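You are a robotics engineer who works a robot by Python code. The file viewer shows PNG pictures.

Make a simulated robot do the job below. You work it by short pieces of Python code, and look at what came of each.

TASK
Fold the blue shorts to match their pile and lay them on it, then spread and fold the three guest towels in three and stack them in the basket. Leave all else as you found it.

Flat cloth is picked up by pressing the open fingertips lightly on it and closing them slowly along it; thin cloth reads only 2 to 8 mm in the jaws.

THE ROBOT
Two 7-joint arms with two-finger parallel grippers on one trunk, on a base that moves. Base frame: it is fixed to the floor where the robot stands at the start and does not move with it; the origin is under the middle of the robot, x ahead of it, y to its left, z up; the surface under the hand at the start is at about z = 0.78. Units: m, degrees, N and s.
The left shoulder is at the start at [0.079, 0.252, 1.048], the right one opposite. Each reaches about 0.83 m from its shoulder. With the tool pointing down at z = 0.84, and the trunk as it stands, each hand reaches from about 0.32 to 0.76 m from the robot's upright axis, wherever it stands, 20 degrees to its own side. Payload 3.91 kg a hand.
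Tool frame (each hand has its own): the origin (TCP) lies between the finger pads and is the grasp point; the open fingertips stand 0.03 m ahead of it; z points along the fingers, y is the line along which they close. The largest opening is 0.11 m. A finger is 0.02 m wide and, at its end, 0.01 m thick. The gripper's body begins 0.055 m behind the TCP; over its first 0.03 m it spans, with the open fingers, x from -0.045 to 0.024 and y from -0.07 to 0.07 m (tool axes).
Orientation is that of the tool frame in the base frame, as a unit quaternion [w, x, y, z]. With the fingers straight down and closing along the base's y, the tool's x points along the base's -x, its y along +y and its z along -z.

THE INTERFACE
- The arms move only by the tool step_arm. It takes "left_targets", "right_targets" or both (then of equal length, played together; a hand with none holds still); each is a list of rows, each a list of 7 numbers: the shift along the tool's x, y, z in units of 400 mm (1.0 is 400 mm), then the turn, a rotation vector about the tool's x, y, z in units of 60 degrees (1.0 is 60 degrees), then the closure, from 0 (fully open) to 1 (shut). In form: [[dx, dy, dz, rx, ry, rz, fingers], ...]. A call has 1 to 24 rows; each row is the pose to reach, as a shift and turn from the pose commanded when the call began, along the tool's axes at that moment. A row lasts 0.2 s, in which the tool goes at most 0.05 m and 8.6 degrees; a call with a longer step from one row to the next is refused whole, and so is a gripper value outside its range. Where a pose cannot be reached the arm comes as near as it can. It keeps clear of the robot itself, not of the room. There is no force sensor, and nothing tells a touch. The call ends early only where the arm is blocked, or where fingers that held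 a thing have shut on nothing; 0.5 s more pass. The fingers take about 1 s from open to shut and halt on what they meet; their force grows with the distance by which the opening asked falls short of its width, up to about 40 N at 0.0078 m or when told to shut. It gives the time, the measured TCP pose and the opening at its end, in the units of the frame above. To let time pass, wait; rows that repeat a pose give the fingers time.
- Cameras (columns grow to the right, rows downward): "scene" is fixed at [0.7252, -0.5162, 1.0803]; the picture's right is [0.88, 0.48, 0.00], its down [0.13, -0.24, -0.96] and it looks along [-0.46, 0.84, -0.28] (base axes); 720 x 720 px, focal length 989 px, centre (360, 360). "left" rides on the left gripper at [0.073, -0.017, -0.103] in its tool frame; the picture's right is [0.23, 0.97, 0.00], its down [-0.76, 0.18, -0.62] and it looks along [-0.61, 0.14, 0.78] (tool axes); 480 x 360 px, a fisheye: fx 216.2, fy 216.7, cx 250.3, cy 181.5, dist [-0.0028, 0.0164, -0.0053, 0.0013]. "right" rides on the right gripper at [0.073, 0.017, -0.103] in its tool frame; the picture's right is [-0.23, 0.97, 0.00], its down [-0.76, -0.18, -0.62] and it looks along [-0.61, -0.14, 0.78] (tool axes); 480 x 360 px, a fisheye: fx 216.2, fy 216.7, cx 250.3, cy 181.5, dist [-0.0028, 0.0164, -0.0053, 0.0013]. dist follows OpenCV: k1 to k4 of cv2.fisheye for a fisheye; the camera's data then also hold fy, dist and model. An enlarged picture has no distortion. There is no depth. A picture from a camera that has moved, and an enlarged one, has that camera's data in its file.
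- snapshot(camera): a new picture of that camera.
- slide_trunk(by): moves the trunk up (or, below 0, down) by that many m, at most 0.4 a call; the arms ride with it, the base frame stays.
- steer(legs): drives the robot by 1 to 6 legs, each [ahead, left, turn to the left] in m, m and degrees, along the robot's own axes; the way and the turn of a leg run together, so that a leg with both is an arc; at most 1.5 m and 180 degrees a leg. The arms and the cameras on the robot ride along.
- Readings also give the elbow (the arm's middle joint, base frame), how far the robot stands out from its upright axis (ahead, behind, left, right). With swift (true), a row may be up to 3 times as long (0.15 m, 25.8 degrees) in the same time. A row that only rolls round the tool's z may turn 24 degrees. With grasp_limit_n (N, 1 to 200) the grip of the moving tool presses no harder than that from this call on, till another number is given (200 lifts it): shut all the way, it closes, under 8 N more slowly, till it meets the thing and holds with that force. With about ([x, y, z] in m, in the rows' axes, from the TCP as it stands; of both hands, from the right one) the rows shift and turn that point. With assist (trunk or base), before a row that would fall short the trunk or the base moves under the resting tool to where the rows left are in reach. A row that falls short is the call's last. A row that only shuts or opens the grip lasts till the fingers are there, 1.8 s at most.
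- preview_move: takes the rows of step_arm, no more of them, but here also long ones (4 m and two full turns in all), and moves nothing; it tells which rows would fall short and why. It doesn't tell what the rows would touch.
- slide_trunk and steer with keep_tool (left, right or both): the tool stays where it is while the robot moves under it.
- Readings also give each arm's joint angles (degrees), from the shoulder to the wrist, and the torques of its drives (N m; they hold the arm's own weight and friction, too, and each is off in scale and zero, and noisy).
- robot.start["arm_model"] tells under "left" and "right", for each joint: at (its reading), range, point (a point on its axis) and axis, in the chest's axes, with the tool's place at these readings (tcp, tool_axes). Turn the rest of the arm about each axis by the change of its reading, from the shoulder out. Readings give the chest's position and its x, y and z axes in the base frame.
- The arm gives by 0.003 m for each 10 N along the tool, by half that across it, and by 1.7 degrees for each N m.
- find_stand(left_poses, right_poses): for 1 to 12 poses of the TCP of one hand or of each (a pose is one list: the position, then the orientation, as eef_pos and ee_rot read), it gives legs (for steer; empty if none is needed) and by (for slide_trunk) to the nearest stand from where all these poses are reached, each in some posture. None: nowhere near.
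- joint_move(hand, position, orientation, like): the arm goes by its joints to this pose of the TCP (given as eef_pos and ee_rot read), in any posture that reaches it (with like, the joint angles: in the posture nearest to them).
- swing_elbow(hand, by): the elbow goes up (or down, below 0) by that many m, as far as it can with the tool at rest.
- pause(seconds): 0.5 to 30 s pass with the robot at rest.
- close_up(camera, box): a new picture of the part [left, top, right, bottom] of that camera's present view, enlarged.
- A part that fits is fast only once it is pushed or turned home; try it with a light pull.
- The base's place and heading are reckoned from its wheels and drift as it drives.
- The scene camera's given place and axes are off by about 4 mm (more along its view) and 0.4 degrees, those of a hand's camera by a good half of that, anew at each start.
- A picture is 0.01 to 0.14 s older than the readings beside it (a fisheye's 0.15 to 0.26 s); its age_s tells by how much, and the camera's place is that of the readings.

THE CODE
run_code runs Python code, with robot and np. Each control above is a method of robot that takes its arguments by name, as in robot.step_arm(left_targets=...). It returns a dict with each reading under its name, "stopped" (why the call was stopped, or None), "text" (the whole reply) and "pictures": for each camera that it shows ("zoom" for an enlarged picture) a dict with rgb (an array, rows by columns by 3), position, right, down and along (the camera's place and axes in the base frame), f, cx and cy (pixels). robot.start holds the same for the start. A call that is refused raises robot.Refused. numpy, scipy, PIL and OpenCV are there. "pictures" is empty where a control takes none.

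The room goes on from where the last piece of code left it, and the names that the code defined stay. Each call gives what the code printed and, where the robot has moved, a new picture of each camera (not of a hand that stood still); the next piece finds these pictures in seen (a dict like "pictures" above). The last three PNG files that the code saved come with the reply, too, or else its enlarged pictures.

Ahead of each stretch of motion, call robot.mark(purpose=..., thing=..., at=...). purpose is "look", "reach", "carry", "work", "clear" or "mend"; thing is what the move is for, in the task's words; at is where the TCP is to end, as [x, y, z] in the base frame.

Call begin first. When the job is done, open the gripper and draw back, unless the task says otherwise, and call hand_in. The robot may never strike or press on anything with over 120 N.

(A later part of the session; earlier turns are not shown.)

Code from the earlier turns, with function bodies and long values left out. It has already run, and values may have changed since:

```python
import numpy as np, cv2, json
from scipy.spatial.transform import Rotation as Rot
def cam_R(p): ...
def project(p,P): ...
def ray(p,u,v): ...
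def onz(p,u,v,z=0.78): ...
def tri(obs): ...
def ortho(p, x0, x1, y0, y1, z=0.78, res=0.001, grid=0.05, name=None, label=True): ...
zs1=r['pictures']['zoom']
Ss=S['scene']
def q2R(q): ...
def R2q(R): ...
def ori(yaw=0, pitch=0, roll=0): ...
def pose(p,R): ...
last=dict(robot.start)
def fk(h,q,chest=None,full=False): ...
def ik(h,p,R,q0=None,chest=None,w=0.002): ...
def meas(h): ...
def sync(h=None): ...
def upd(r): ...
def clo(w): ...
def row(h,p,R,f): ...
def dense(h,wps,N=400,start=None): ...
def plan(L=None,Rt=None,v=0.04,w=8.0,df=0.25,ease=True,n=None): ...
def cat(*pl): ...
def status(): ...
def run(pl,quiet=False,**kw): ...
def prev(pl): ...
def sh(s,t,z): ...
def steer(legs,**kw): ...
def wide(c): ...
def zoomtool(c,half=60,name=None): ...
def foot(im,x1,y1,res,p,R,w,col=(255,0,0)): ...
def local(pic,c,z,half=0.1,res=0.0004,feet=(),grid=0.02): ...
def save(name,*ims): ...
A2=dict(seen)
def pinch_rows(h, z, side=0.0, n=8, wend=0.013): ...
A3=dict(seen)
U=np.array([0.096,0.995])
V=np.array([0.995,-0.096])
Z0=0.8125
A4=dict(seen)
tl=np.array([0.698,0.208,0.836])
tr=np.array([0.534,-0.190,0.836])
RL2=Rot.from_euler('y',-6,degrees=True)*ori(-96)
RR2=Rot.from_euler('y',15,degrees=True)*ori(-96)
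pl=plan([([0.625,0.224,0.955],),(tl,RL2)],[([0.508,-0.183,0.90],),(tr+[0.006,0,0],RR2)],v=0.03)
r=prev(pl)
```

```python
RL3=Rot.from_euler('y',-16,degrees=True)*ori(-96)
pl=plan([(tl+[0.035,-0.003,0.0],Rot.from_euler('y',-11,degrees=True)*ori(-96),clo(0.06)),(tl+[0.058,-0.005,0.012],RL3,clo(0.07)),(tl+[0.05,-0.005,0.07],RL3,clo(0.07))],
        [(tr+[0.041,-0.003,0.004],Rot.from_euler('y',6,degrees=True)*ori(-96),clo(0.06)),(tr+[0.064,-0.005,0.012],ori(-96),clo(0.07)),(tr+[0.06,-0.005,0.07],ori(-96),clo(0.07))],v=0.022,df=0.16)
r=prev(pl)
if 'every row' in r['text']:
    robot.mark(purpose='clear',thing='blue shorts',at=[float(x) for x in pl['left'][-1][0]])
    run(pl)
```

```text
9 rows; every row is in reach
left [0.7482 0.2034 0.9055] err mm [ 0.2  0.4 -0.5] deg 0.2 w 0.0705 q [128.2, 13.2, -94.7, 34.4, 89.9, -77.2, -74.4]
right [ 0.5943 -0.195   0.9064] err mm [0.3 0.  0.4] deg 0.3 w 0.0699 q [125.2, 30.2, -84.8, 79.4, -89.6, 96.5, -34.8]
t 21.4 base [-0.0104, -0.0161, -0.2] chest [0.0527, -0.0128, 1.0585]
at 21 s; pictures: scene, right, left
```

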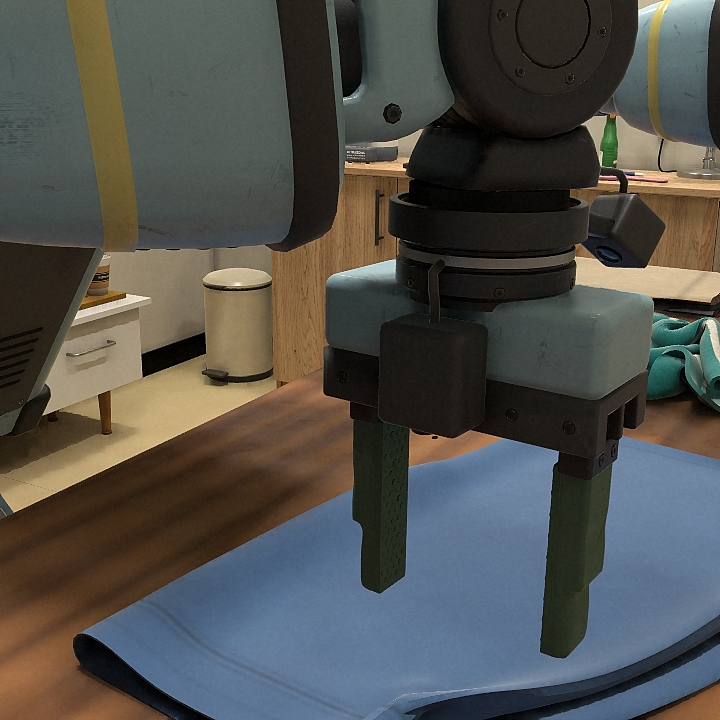

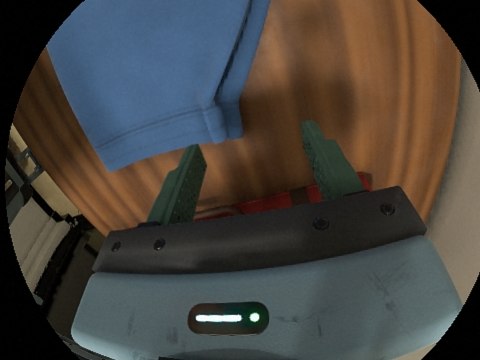

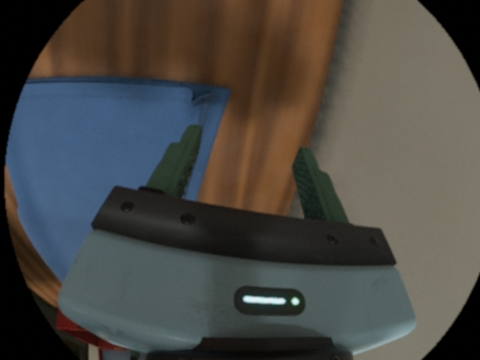

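```python
A5=dict(seen)
def zoom(c,u,v,half): return robot.close_up(camera=c,box=[int(u-half),int(v-half),int(u+half),int(v+half)])['pictures']['zoom']
zl=zoom('left',200,105,40); zr=zoom('right',215,120,40); zs=zoom('scene',420,640,80)
save('a.png',zl['rgb'],zr['rgb'],cv2.resize(zs['rgb'],(480,480)))
wl=wide('left'); wr=wide('right')
save('b.png',ortho(wl,0.3,0.85,-0.3,0.35,z=0.79,res=0.0009),ortho(wr,0.3,0.85,-0.3,0.35,z=0.79,res=0.0009))
```

```text
at 21 s; pictures: a.png, b.png
```

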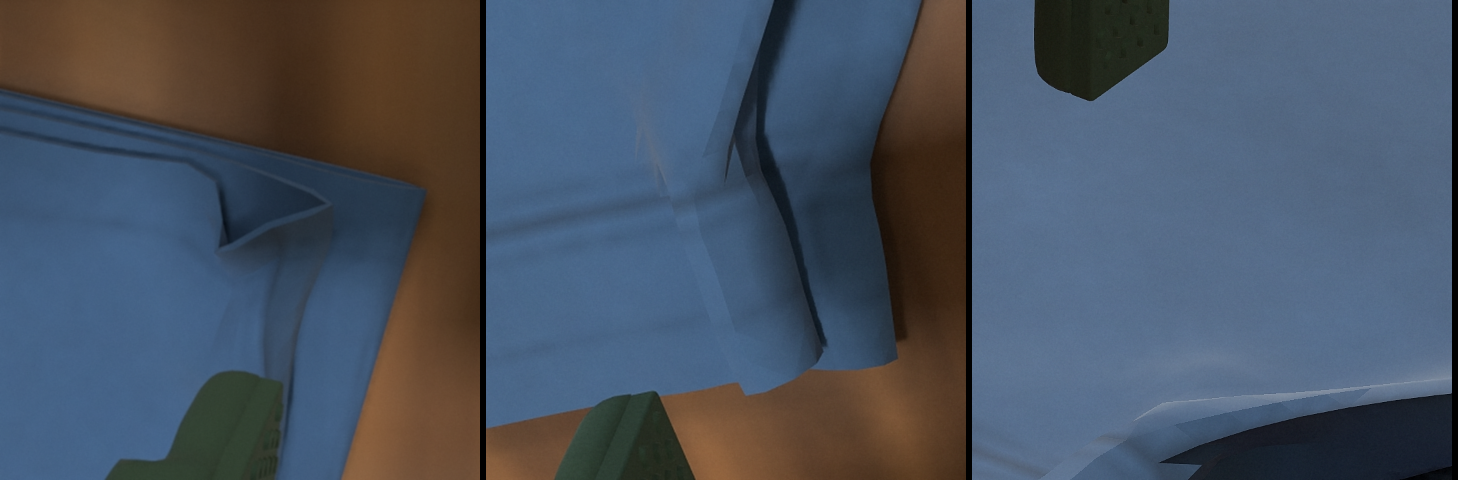

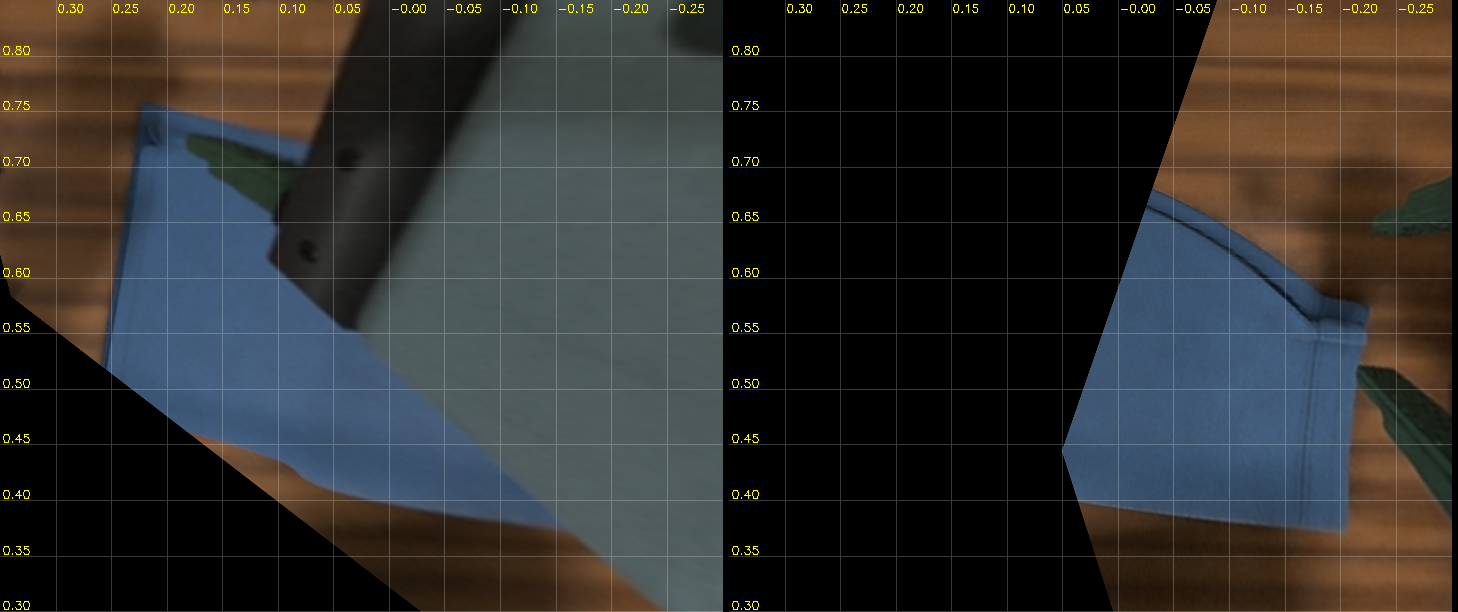

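```python
ZT={'left':0.781,'right':0.7835}   # table height as each arm reckons it
def edge_pose(h,A,n,R0,w,hs,press=0.0,zt=None,phi=None):
    # A: xy of the inner finger's inner face; n: xy unit vector into the cloth; outer finger on the table, inner on a stack hs thick
    n3=np.r_[n,0.]/np.linalg.norm(n); zt=ZT[h] if zt is None else zt
    if phi is None: phi=np.degrees(np.arcsin(min(hs/(w+0.01),0.45)))
    R=Rot.from_rotvec(np.cross(n3,[0,0,1])*np.radians(phi))*R0
    sg=np.sign(R0.apply([0,1,0])@n3)
    p=np.r_[A,0.]-R.apply([0,sg*w/2,0.03])
    low=min(R.apply([a,b,0.03])[2] for a in(-.009,.009) for b in(-sg*(w/2+0.009),-sg*w/2,sg*w/2,sg*(w/2+0.009)))
    p[2]=zt-press-low
    return p,R,clo(w)
def edge_rows(h,A,n,R0,w0,hs,press,zt=None,wend=0.02,k=8,wfin=0.01,slip=0.0):
    out=[]; n=np.asarray(n)/np.linalg.norm(n)
    for i,w in enumerate(np.linspace(w0,wend,k+1)[1:]):
        out.append(edge_pose(h,np.asarray(A)-n*slip*(i+1)/k,n,R0,w,hs,press,zt))
    ph=np.degrees(np.arcsin(min(hs/(wend+0.01),0.45)))
    p,R,_=edge_pose(h,np.asarray(A)-n*slip,n,R0,wfin,hs,press,zt,phi=ph)
    return out+[(p,R,1.0),(p,R,1.0)]
def up(x,dz): return (x[0]+np.array([0,0,dz]),x[1],x[2])
AL=np.array([0.415,-0.205])+U*0.044; AR=np.array([0.537,-0.219])+U*0.040
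R0L=ori(-5.5,10); R0R=ori(-185.5,10)
eL=edge_pose('left',AL,U,R0L,0.058,0.005); eR=edge_pose('right',AR,U,R0R,0.056,0.005)
print(eL[0],eR[0])
pl=plan([([0.50,0.03,0.93],ori(-40,5)),up(eL,0.04)],[([0.57,-0.21,0.90],ori(-150,5)),up(eR,0.04)])
prev(pl)
def armcheck(pl,step=3):
    qs={h:np.array(last[h+'_joint angles']) for h in ('left','right')}
    n=len(next(iter(pl.values())))
    for i in list(range(0,n-1,step))+[n-1]:
        s=''
        for h in pl:
            qs[h],e,a=ik(h,pl[h][i][0],pl[h][i][1],qs[h]); s+=f' {h} {np.round(qs[h]).astype(int)} e{e*1000:.0f}'
        print(i,s)
armcheck(pl)
```

```text
[ 0.41105792 -0.19167137  0.81481703] [ 0.54313456 -0.20971816  0.81732065]
16 rows; left hand would fall short: row 16 (row 16: the arm would meet the robot's body; short by 0.019 m and 2.0 degrees; no clear posture reaches the last pose from here; it does with the base -0.071 m ahead and -0.071 to the left; it does with the tool turned by [-15.0, 2.0, -3.0] degrees about the base axes; with assist the robot looks for a place from which the rows are in reach)
0  left [129  18 -95  45  89 -78 -65] e0 right [125  30 -85  79 -89  97 -32] e0
3  left [134  27 -96  78  91 -84 -23] e0 right [125  31 -85  81 -89  98 -13] e0
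6  left [136  25 -95  94  96 -86  15] e0 right [125  32 -86  82 -88  99   8] e0
9  left [137  16 -95  99  98 -84  50] e0 right [125  33 -86  83 -86 100  28] e0
12  left [136  -2 -98  93  94 -83  77] e0 right [122  35 -86  85 -83  97  44] e0
15  left [ 133  -19 -101   77   92  -83   90] e0 right [120  37 -86  87 -82  94  55] e0
at 21 s; pictures: scene
```

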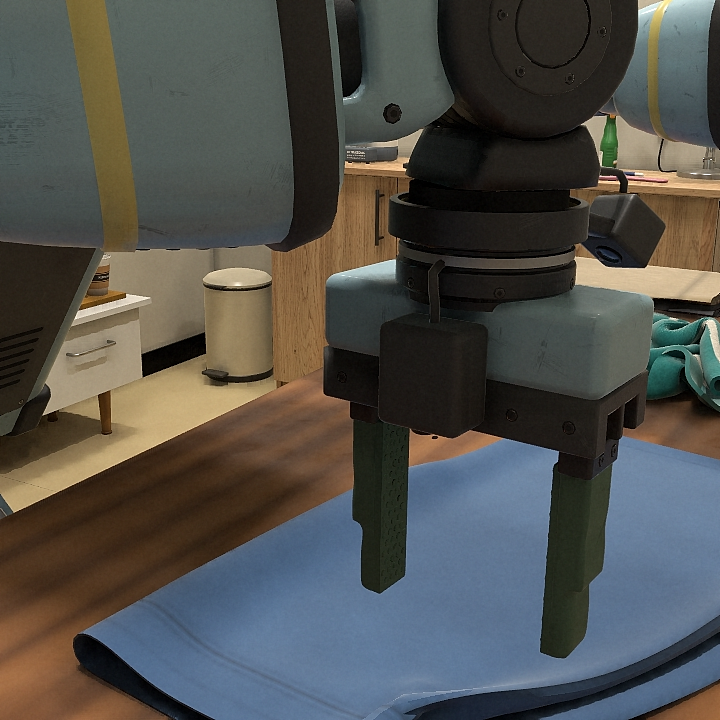

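```python
def chest_at(dx,dy,dth,dz=0):
    b=np.array(last['robot x, y, heading']); cp=np.array(last['chest position']); cA=np.array(last['chest axes']).T
    Rz=Rot.from_euler('z',dth,degrees=True).as_matrix(); o=np.r_[b[:2],0]
    return Rz@(cp-o)+o+np.array([dx,dy,dz]),Rz@cA
def segd(a0,a1,b0,b1):
    t=np.linspace(0,1,15)[:,None]; A=a0+t*(a1-a0); B=b0+t*(b1-b0)
    return np.linalg.norm(A[:,None]-B[None],axis=2).min()
QN={'left':[130,25,-92,90,92,-88,None],'right':[122,33,-86,90,-87,92,None]}
def evalst(ch,L=None,Rr=None,q7=(40,30)):
    s=''; pts={}
    for h,x,q in (('left',L,q7[0]),('right',Rr,q7[1])):
        if x is None: continue
        q0=QN[h][:6]+[q]; qq,e,a=ik(h,x[0],x[1],q0,ch); P,A,pt=fk(h,qq,ch,True); pts[h]=[pt[3],pt[5],P-A[:,2]*0.07]
        s+=f' {h[0]} {np.round(qq).astype(int)} e{e*1000:.0f} elb{np.round(pt[3],2)}'
    if len(pts)==2:
        s+=' gap %.3f'%min(segd(pts['left'][i],pts['left'][i+1],pts['right'][j],pts['right'][j+1]) for i in(0,1) for j in(0,1))
    return s
fL=edge_pose('left',AL,U,R0L,0.012,0.005,phi=10); fR=edge_pose('right',AR,U,R0R,0.012,0.005,phi=10)
for d in [(0,0,0),(0,0,-15),(0,0,-22),(-0.05,-0.07,0),(-0.03,-0.1,0),(-0.02,0,-20)]:
    print(d,evalst(chest_at(*d),fL,fR,(80,50)))
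lL=(sh(0.49,0.035,0.84),Rot.from_euler('x',-15,degrees=True)*R0L); lR=(sh(0.49,0.16,0.84),Rot.from_euler('x',-15,degrees=True)*R0R)
print(lL[0],lR[0])
for d in [(0,0.2,0),(0,0.3,0),(0,0.1,15),(0,0.15,15),(0,0.05,25),(0,0.35,-15)]:
    print(d,evalst(chest_at(*d),lL,lR,(60,50)))
print('feet',onz(A3['left'],175,82,0.03),onz(A3['left'],175,125,0.03))
print('frame',onz(A2['right'],90,228,0.0),onz(A4['right'],100,203,0.0))
print('sideboard',tri([(Ss,265,163),(zs1,0,0)]) if 0 else onz(Ss,276,386,0.0))
```

```text
(0, 0, 0)  l [ 125  -19 -100   77   84  -90   90] e0 elb[0.37 0.1  1.05] r [115  37 -85  86 -83  87  53] e0 elb[ 0.35 -0.44  1.01] gap 0.155
(0, 0, -15)  l [ 125    0 -101   94   84  -91  103] e0 elb[0.45 0.09 1.05] r [116  10 -86  63 -84  90  42] e0 elb[ 0.31 -0.39  1.01] gap 0.127
(0, 0, -22)  l [ 125    9 -101  102   84  -92  109] e0 elb[0.48 0.09 1.06] r [116  -3 -86  49 -84  91  35] e0 elb[ 0.29 -0.35  1.01] gap 0.105
(-0.05, -0.07, 0)  l [ 125   -7 -101   84   82  -88   85] e0 elb[0.35 0.1  1.05] r [116  21 -85  67 -83  88  50] e0 elb[ 0.34 -0.43  1.01] gap 0.147
(-0.03, -0.1, 0)  l [ 126   -1 -101   94   82  -89   89] e0 elb[0.37 0.1  1.06] r [115  20 -85  71 -84  87  56] e0 elb[ 0.36 -0.45  1.01] gap 0.158
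(-0.02, 0, -20)  l [ 125    7 -101   97   84  -91  104] e0 elb[0.45 0.09 1.05] r [117  -5 -86  42 -84  92  31] e0 elb[ 0.29 -0.34  1.01] gap 0.095
[0.466865 0.28719  0.84    ] [0.59124 0.27519 0.84   ]
(0, 0.2, 0)  l [120  41 -91 119  79 -71  75] e0 elb[0.34 0.63 1.03] r [121 -21 -90  28 -94 100  55] e22 elb[0.37 0.08 1.04] gap 0.132
(0, 0.3, 0)  l [119  23 -91 110  77 -73  84] e0 elb[0.39 0.64 1.03] r [122  -9 -93  38 -91 104  54] e0 elb[0.39 0.12 1.04] gap 0.135
(0, 0.1, 15)  l [120  34 -90 106  87 -70  53] e0 elb[0.24 0.58 1.03] r [121 -21 -90  14 -93 101  57] e16 elb[0.38 0.08 1.04] gap 0.137
(0, 0.15, 15)  l [120  27 -91 105  84 -70  59] e0 elb[0.27 0.6  1.03] r [121 -14 -92  23 -90 105  58] e0 elb[0.41 0.1  1.03] gap 0.144
(0, 0.05, 25)  l [119  24 -89  94  90 -71  39] e0 elb[0.19 0.53 1.02] r [121 -16 -91  11 -90 102  59] e10 elb[0.4  0.08 1.04] gap 0.141
(0, 0.35, -15)  l [119  35 -90 120  73 -76  97] e0 elb[0.45 0.65 1.03] r [121 -21 -90  32 -97 100  44] e20 elb[0.33 0.14 1.04] gap 0.113
feet [-0.14228149  0.11472709  0.03      ] [-0.14450643 -0.11472696  0.03      ]
frame [-1.44079747 -0.84209329  0.        ] [-1.04227686 -0.70572951  0.        ]
sideboard [-1.17187887  2.29900855  0.        ]
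at 21 s; pictures: none, as the robot has not moved
```

```python
AR=np.array([0.480,-0.213])+U*0.046; R0R=ori(-185.5,0)
eR=edge_pose('right',AR,U,R0R,0.062,0.005)
pl=plan([([0.43,0.28,1.03],ori(-20,0),clo(0.07))],[up(eR,0.035)])
r=prev(pl)
if 'every row' in r['text']:
    robot.mark(purpose='reach',thing='blue shorts',at=[float(x) for x in eR[0]])
    run(pl)
    A6=dict(seen) if 0 else None
    pr=robot.snapshot(camera='right')['pictures']['right']
    save('a.png',local(pr,AR,0.788,half=0.14,res=0.0004,feet=[(eR[0],eR[1],0.062)]),zoomtool('right',90)['rgb'])
```

```text
13 rows; every row is in reach
left [0.4297 0.2804 1.0302] err mm [-0.3  0.4  0.2] deg 0.3 w 0.0705 q [149.2, 59.6, -90.9, 113.6, 111.1, -104.3, 36.3]
right [ 0.481  -0.1998  0.8518] err mm [-0.3  0.3  0.6] deg 0.4 w 0.064 q [117.7, 45.1, -84.7, 110.8, -91.9, 89.0, 70.7]
t 24.4 base [-0.0104, -0.0161, -0.2] chest [0.0524, -0.0127, 1.0597]
at 24 s; pictures: scene, right, left, a.png
```

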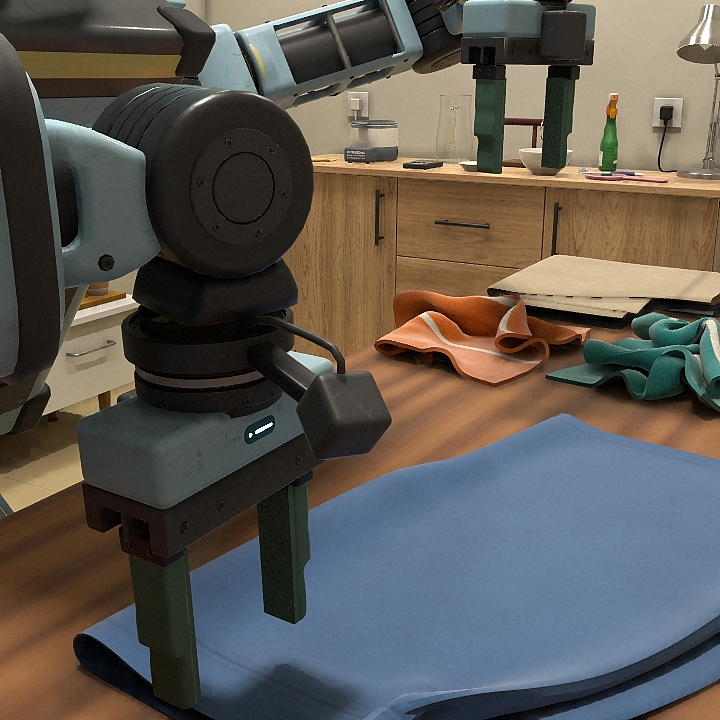

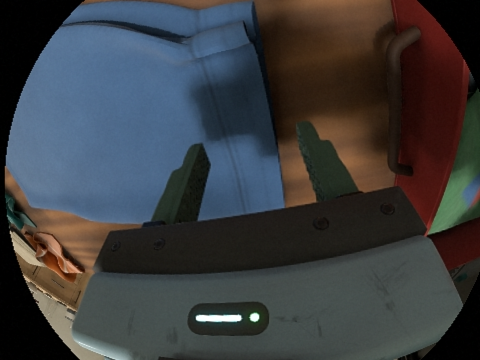

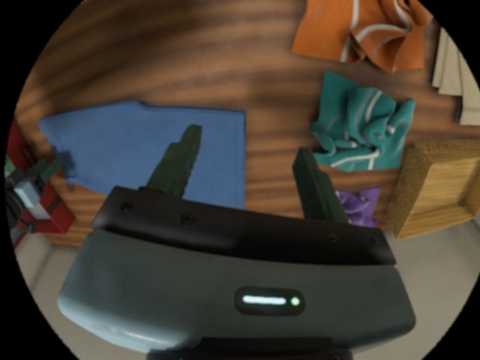

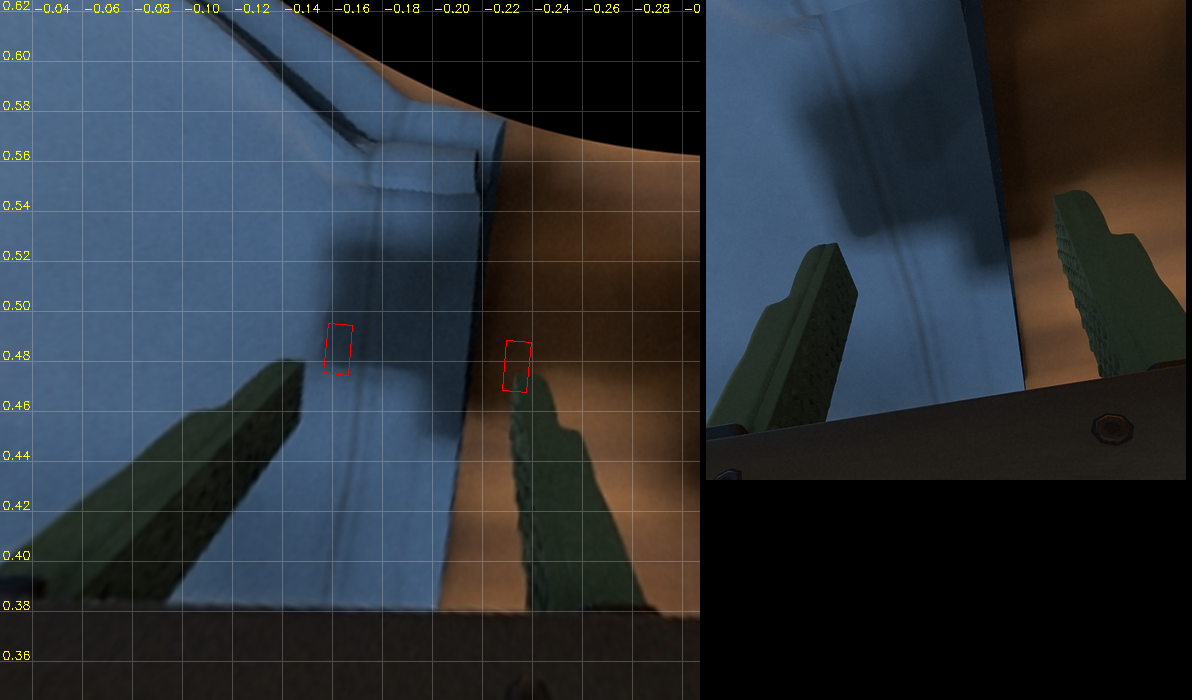

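```python
A6=dict(seen)
wl6=wide('left')
save('a.png',ortho(wl6,0.15,1.0,-0.3,1.2,z=0.785,res=0.001))
robot.mark(purpose='reach',thing='blue shorts',at=[float(x) for x in eR[0]])
run(plan(None,[up(eR,-0.001)],v=0.012))
```

```text
left [0.4296 0.2806 1.0299] err mm [-0.4  0.6 -0.1] deg 0.3 w 0.0705 q [149.1, 59.6, -90.9, 113.6, 111.0, -104.3, 36.3]
right [ 0.4816 -0.1998  0.8169] err mm [0.3 0.3 1.7] deg 0.3 w 0.0638 q [114.1, 44.9, -86.3, 110.2, -95.7, 85.9, 70.6]
t 25.6 base [-0.0104, -0.0161, -0.2] chest [0.052, -0.0125, 1.0598]
at 26 s; pictures: scene, right, a.png
```

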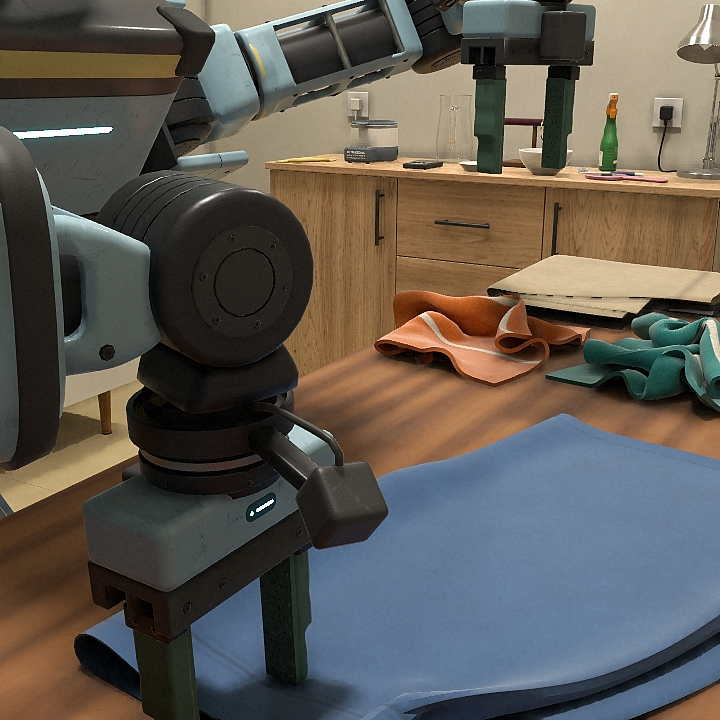

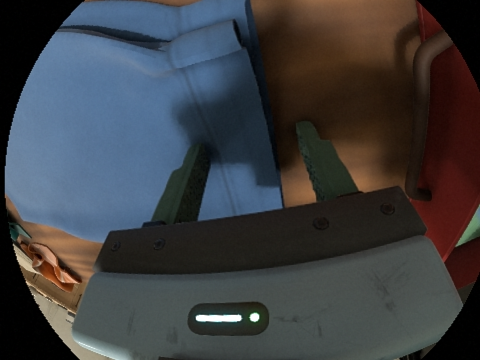

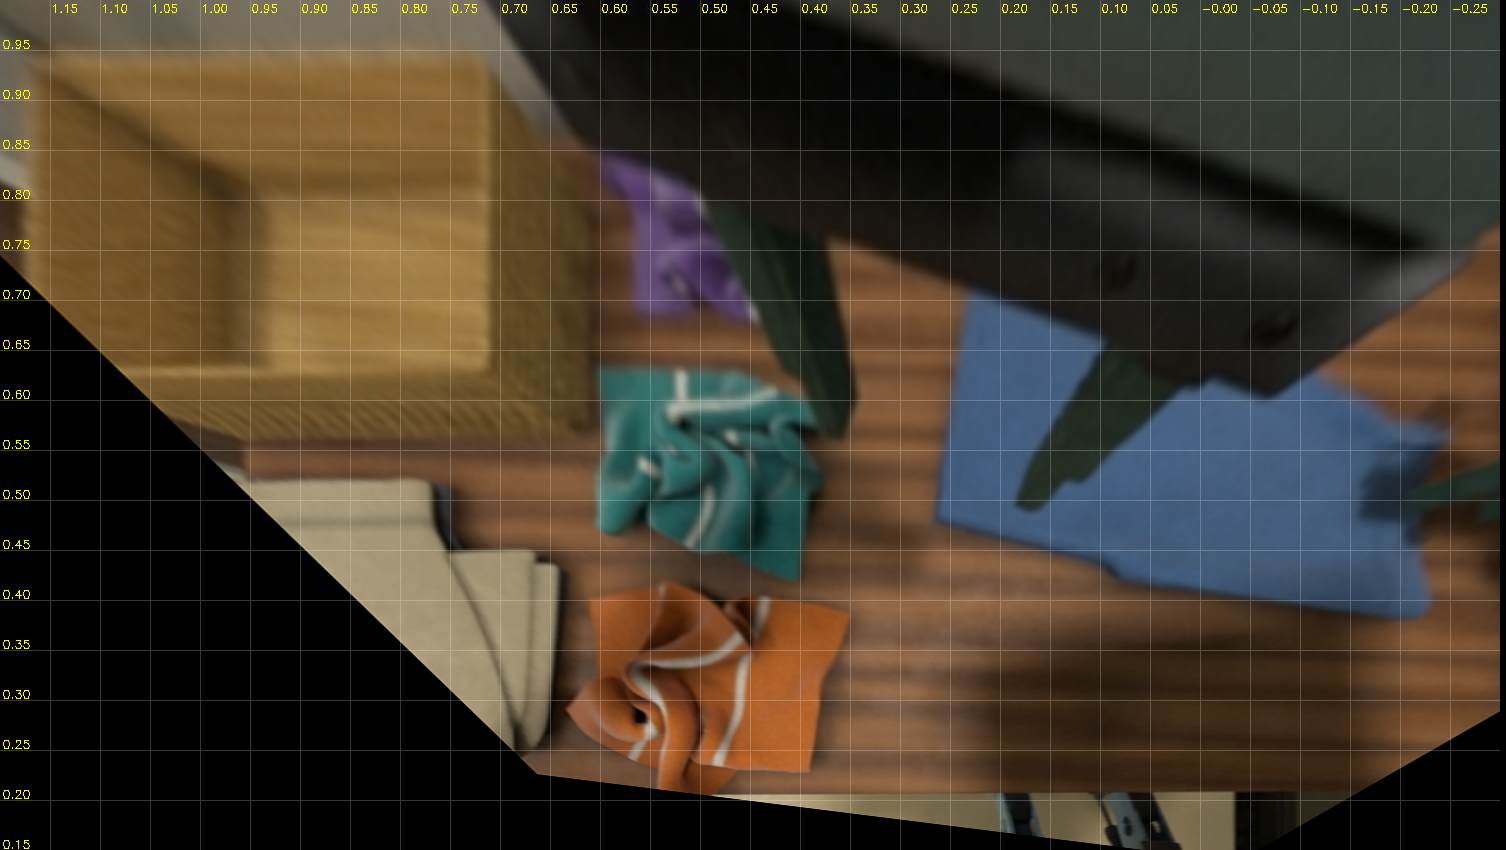

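```python
robot.mark(purpose='reach',thing='blue shorts',at=[0.484,-0.172,0.815])
run({'right':edge_rows('right',AR,U,R0R,0.062,0.005,0.0012,wend=0.02,k=8,wfin=0.01,slip=0.003)},grasp_limit_n=20)
zr=zoomtool('right',60); zs=zoom('scene',240,640,80); save('a.png',zr['rgb'],zs['rgb'])
```

```text
left [0.4295 0.2805 1.03  ] err mm [-0.5  0.5  0. ] deg 0.3 w 0.0705 q [149.1, 59.6, -90.9, 113.6, 111.0, -104.3, 36.3]
right [ 0.4835 -0.1801  0.8174] err mm [0.3 0.  3.2] deg 0.2 w 0.0133 q [112.2, 44.5, -84.2, 109.7, -94.4, 81.9, 69.8]
t 28.0 base [-0.0104, -0.0161, -0.2] chest [0.0519, -0.0126, 1.0598]
at 28 s; pictures: scene, right, a.png
```

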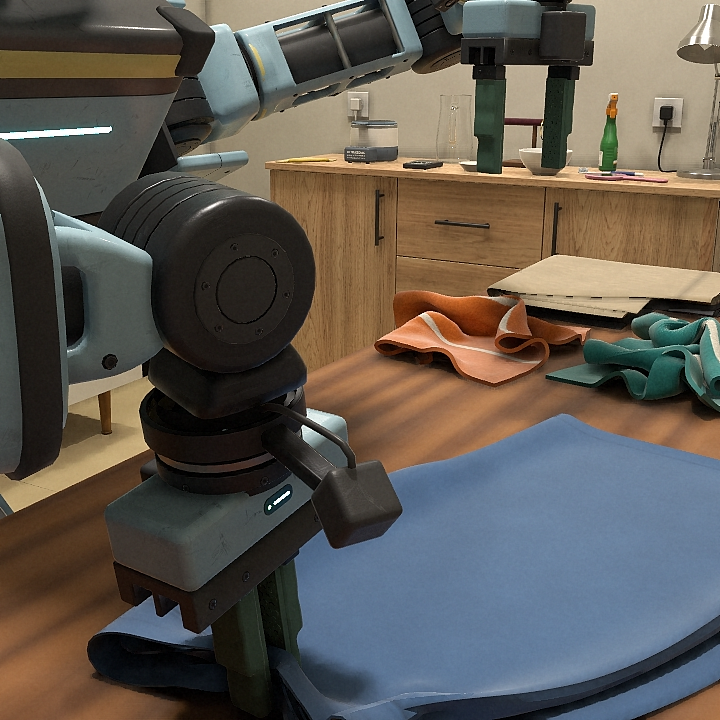

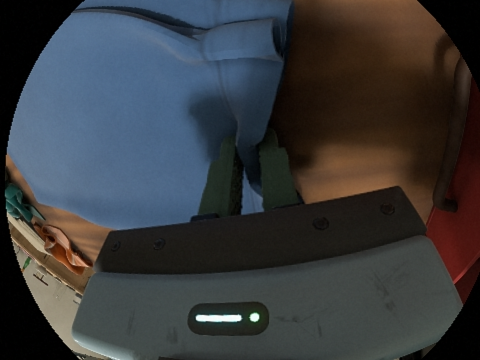

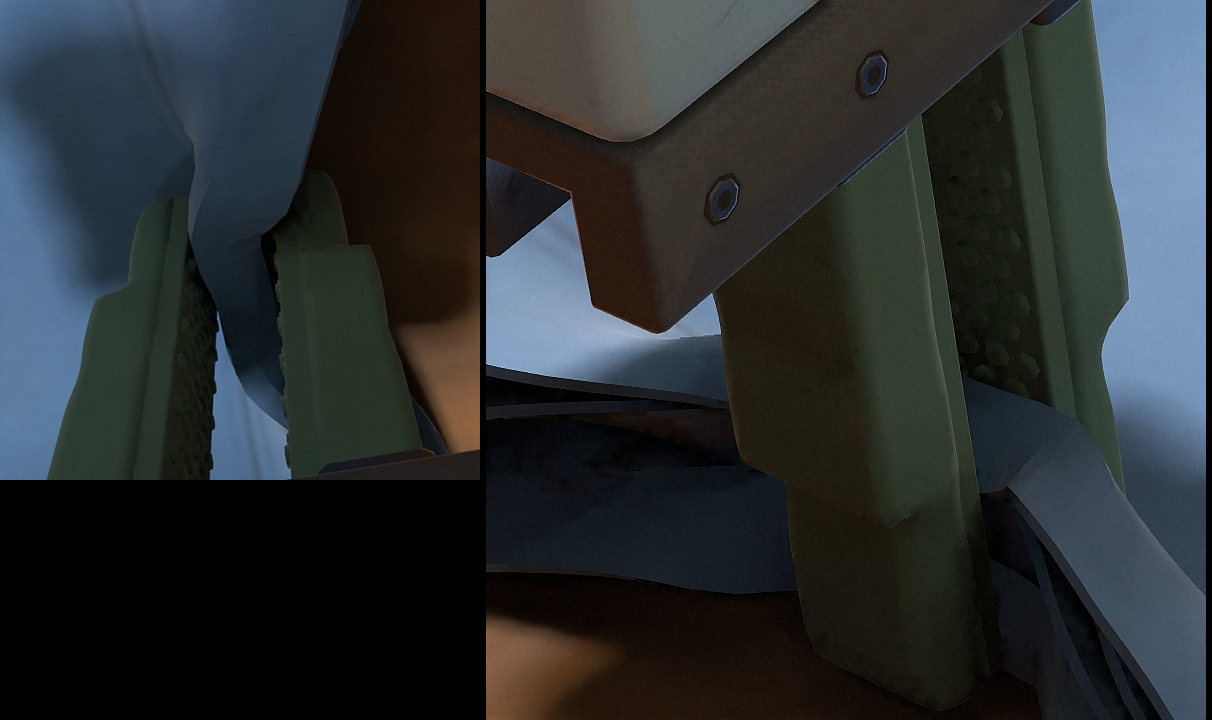

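```python
robot.mark(purpose='work',thing='blue shorts',at=[0.528,0.273,0.845])
Rm=Rot.from_rotvec(np.r_[V,0]*np.radians(12))*R0R
pl=plan(None,[(sh(0.045,0.097,0.875),),(sh(0.135,0.097,0.975),Rm)],v=0.03)
run(pl)
```

```text
left [0.43   0.2804 1.0302] err mm [0.  0.4 0.2] deg 0.3 w 0.0705 q [149.1, 59.6, -90.9, 113.6, 111.1, -104.3, 36.3]
right [ 0.4942 -0.0717  0.9752] err mm [-0.3  0.3  0.2] deg 0.4 w 0.0074 q [128.1, 26.4, -77.3, 98.5, -80.6, 92.5, 79.2]
t 30.3 base [-0.0104, -0.0161, -0.2] chest [0.0524, -0.0127, 1.06]
at 31 s; pictures: scene, right
```

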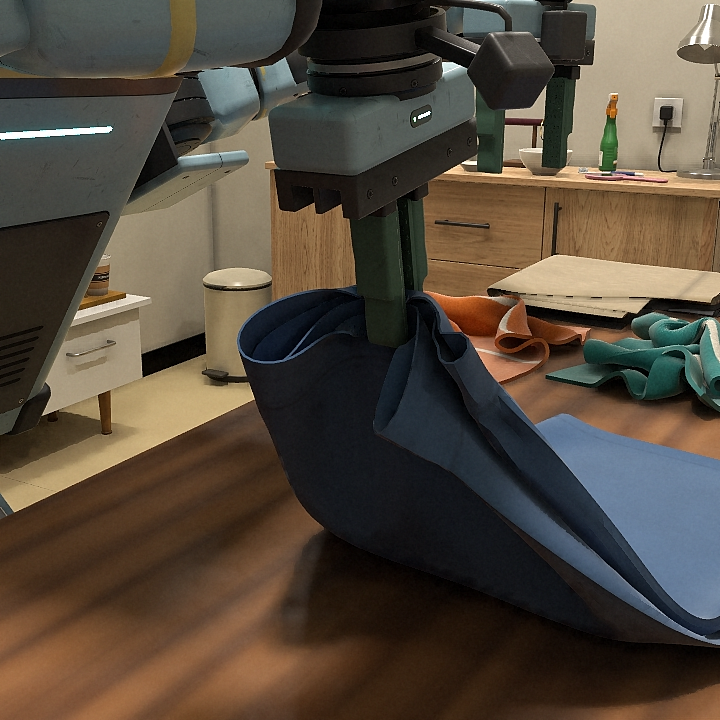

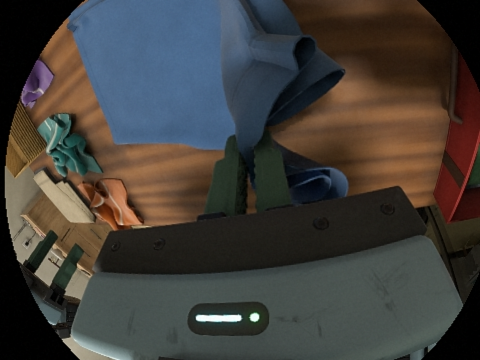

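```python
robot.mark(purpose='work',thing='blue shorts',at=[0.528,0.273,0.845])
steer([[0.024,0.27,0]])
```

```text
left [0.4531 0.5433 1.0306] err mm [0. 0. 0.] deg 0.0 w 0.0705 q [149.1, 59.6, -90.9, 113.6, 111.1, -104.3, 36.3]
right [0.519  0.1916 0.9749] err mm [0. 0. 0.] deg 0.0 w 0.0074 q [128.0, 26.4, -77.3, 98.4, -80.7, 92.5, 79.1]
t 33.6 base [0.0172, 0.2461, 0.1] chest [0.0762, 0.2489, 1.06]
at 34 s; pictures: scene, right, left
```

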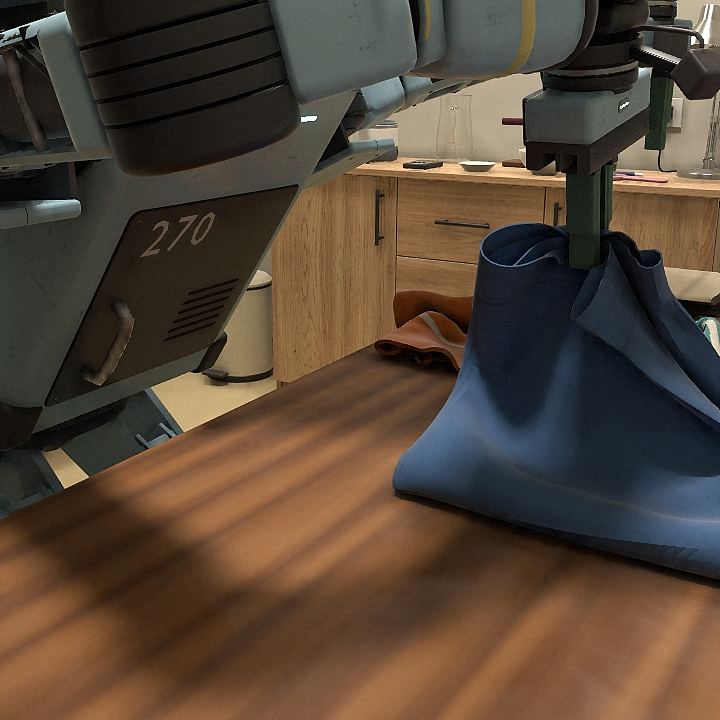

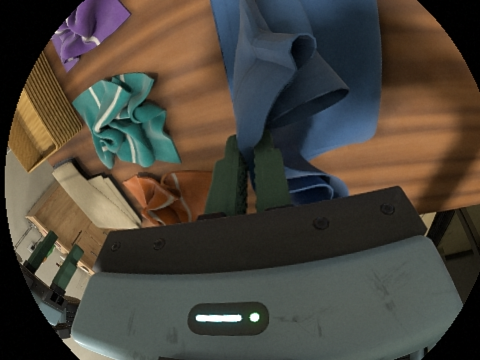

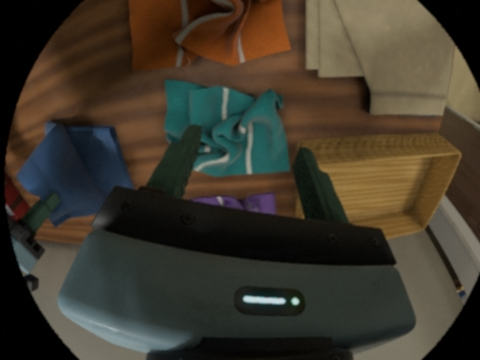

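```python
A7=dict(seen); wl7=wide('left')
save('a.png',ortho(A7['left'],0.15,0.95,-0.1,1.2,z=0.785,res=0.001))
zp=zoom('left',385,70,72); 
save('b.png',ortho(wl7,0.15,0.6,0.55,1.05,z=0.803,res=0.0006),zp['rgb'])
print('inner hem',onz(A7['left'],113,127,0.787))
print('fold',tri([(A7['scene'],393,487),(A7['right'],374,137)]))
```

```text
Traceback (most recent call last):
  File "code30", line 4, in <module>
    zp=zoom('left',385,70,72);
  File "code22", line 3, in zoom
    def zoom(c,u,v,half): return robot.close_up(camera=c,box=[int(u-half),int(v-half),int(u+half),int(v+half)])['pictures']['zoom']
                                 ~~~~~~~~~~~~~~^^^^^^^^^^^^^^^^^^^^^^^^^^^^^^^^^^^^^^^^^^^^^^^^^^^^^^^^^^^^^^^^
Refused: -2 is not a number from 0 to 360
at 34 s; pictures: a.png
```

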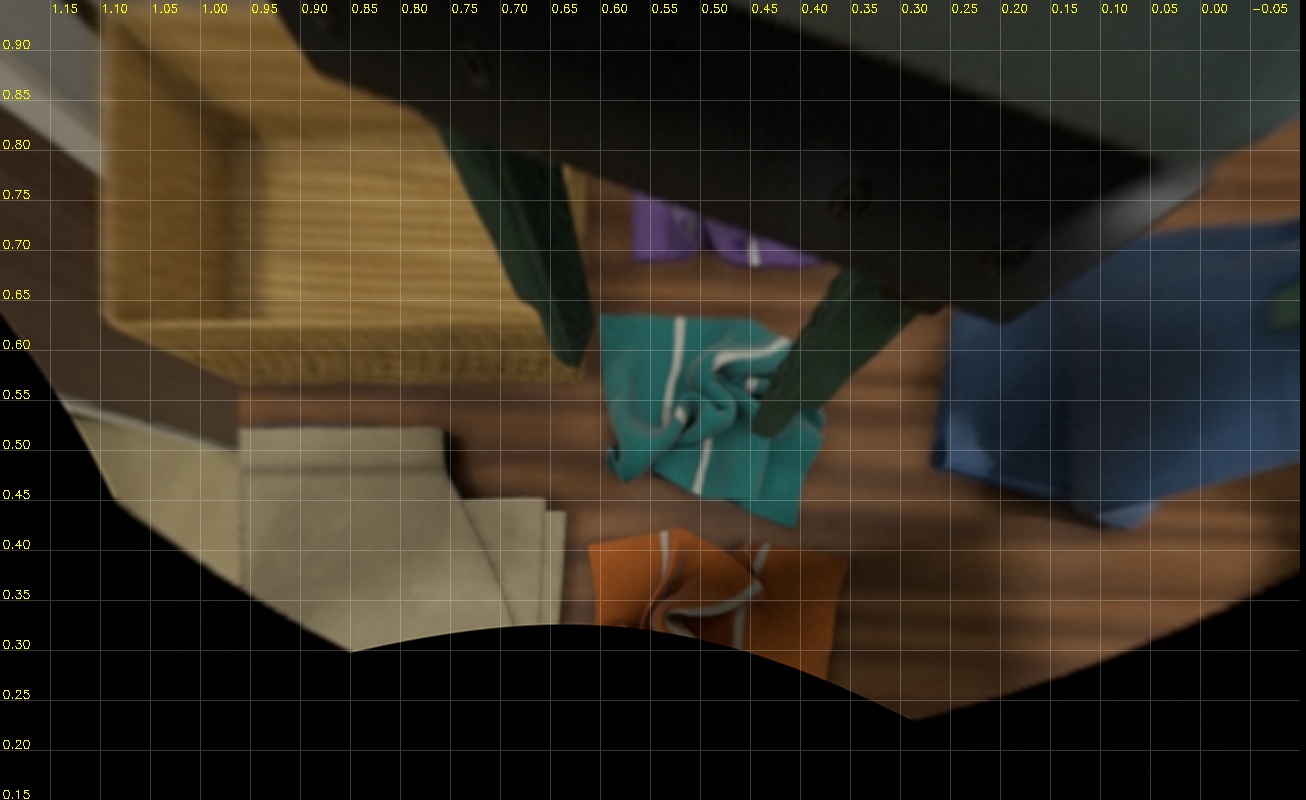

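```python
def zoom(c,u,v,half):
    W,H=(720,720) if c=='scene' else (480,360)
    u=int(np.clip(u,half,W-half)); v=int(np.clip(v,half,H-half))
    return robot.close_up(camera=c,box=[u-half,v-half,u+half,v+half])['pictures']['zoom']
def tip(p,R): return np.asarray(p,float)-R.apply([0,0,0.03])
Rl=Rot.from_rotvec(np.r_[V,0]*np.radians(-30))*R0R
Rm=Rot.from_rotvec(np.r_[V,0]*np.radians(-12))*R0R
pl=plan(None,[(tip(sh(0.452,0.097,0.885),Rm),Rm),(tip(sh(0.482,0.097,0.812),Rl),Rl)],v=0.025)
r=prev(pl); armcheck(pl)
if 'every row' in r['text']:
    robot.mark(purpose='work',thing='blue shorts',at=[float(x) for x in pl['right'][-1][0]])
    run(pl)
```

```text
8 rows; every row is in reach
0  right [129  23 -79  96 -82  94  80] e0
3  right [129   5 -90  81 -86 104  81] e0
6  right [125 -11 -99  61 -90 109  77] e0
7  right [ 124  -14 -101   57  -91  110   75] e0
left [0.4531 0.5439 1.0303] err mm [ 0.   0.6 -0.3] deg 0.0 w 0.0705 q [149.1, 59.6, -90.9, 113.6, 111.1, -104.3, 36.3]
right [0.53   0.2885 0.8381] err mm [0.8 0.3 0.1] deg 0.4 w 0.0074 q [124.8, -14.1, -102.9, 56.8, -88.3, 109.1, 75.3]
t 35.9 base [0.0172, 0.2464, 0.1] chest [0.0763, 0.2495, 1.06]
at 36 s; pictures: scene, right
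```

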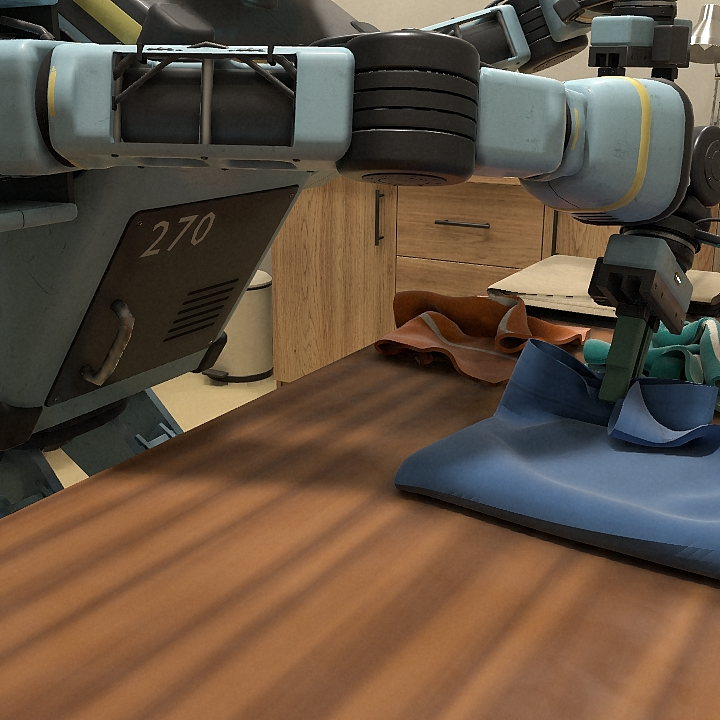

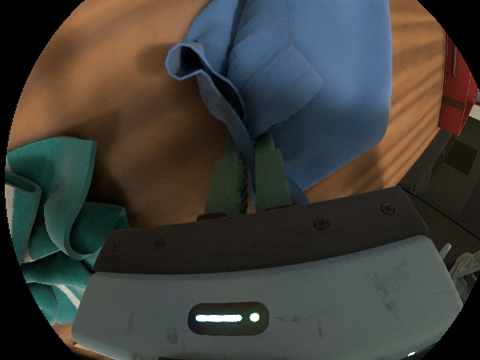

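```python
def Rv(a): return Rot.from_rotvec(np.r_[V,0]*np.radians(a))*R0R
pl=plan(None,[(tip(sh(0.503,0.10,0.815),Rv(-22)),Rv(-22),clo(0.035)),(tip(sh(0.555,0.11,0.822),Rv(-6)),Rv(-6),clo(0.04)),(tip(sh(0.56,0.11,0.90),Rv(0)),Rv(0),clo(0.05))],v=0.02,df=0.16)
r=prev(pl)
if 'every row' in r['text']:
    robot.mark(purpose='clear',thing='blue shorts',at=[float(x) for x in pl['right'][-1][0]])
    run(pl)
```

```text
10 rows; every row is in reach
left [0.4532 0.544  1.0302] err mm [ 0.1  0.7 -0.4] deg 0.0 w 0.0705 q [149.1, 59.6, -90.9, 113.6, 111.0, -104.2, 36.3]
right [0.5485 0.35   0.93  ] err mm [0.3 0.4 0. ] deg 0.3 w 0.0505 q [131.2, -7.5, -89.0, 62.3, -82.9, 93.6, 75.9]
t 43.8 base [0.0172, 0.2464, 0.1] chest [0.0765, 0.2494, 1.0605]
at 44 s; pictures: scene, right
```

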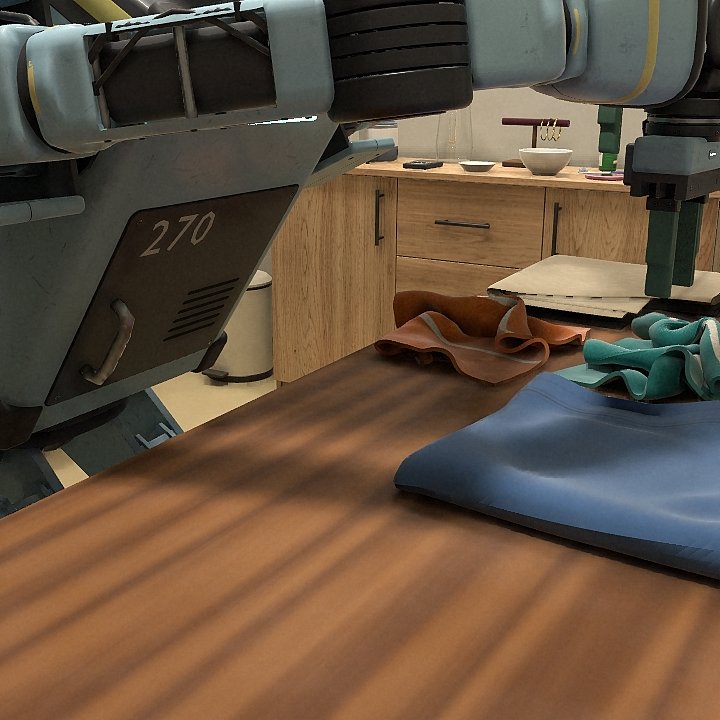

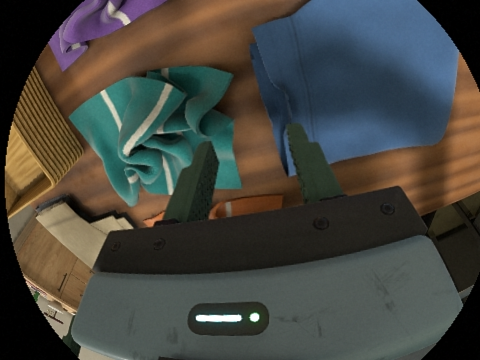

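```python
A8=dict(seen); wr=wide('right'); pl8=robot.snapshot(camera='left')['pictures']['left']
save('a.png',ortho(wr,0.3,0.8,-0.05,0.45,z=0.80,res=0.0007),ortho(pl8,0.3,0.8,-0.05,0.45,z=0.80,res=0.0007))
save('b.png',zoom('scene',555,470,165)['rgb'],zoom('left',75,170,60)['rgb'])
save('c.png',ortho(wl7,0.15,0.6,0.55,1.05,z=0.803,res=0.0007),zoom('left',385,72,72)['rgb'])
```

```text
at 44 s; pictures: a.png, b.png, c.png
```

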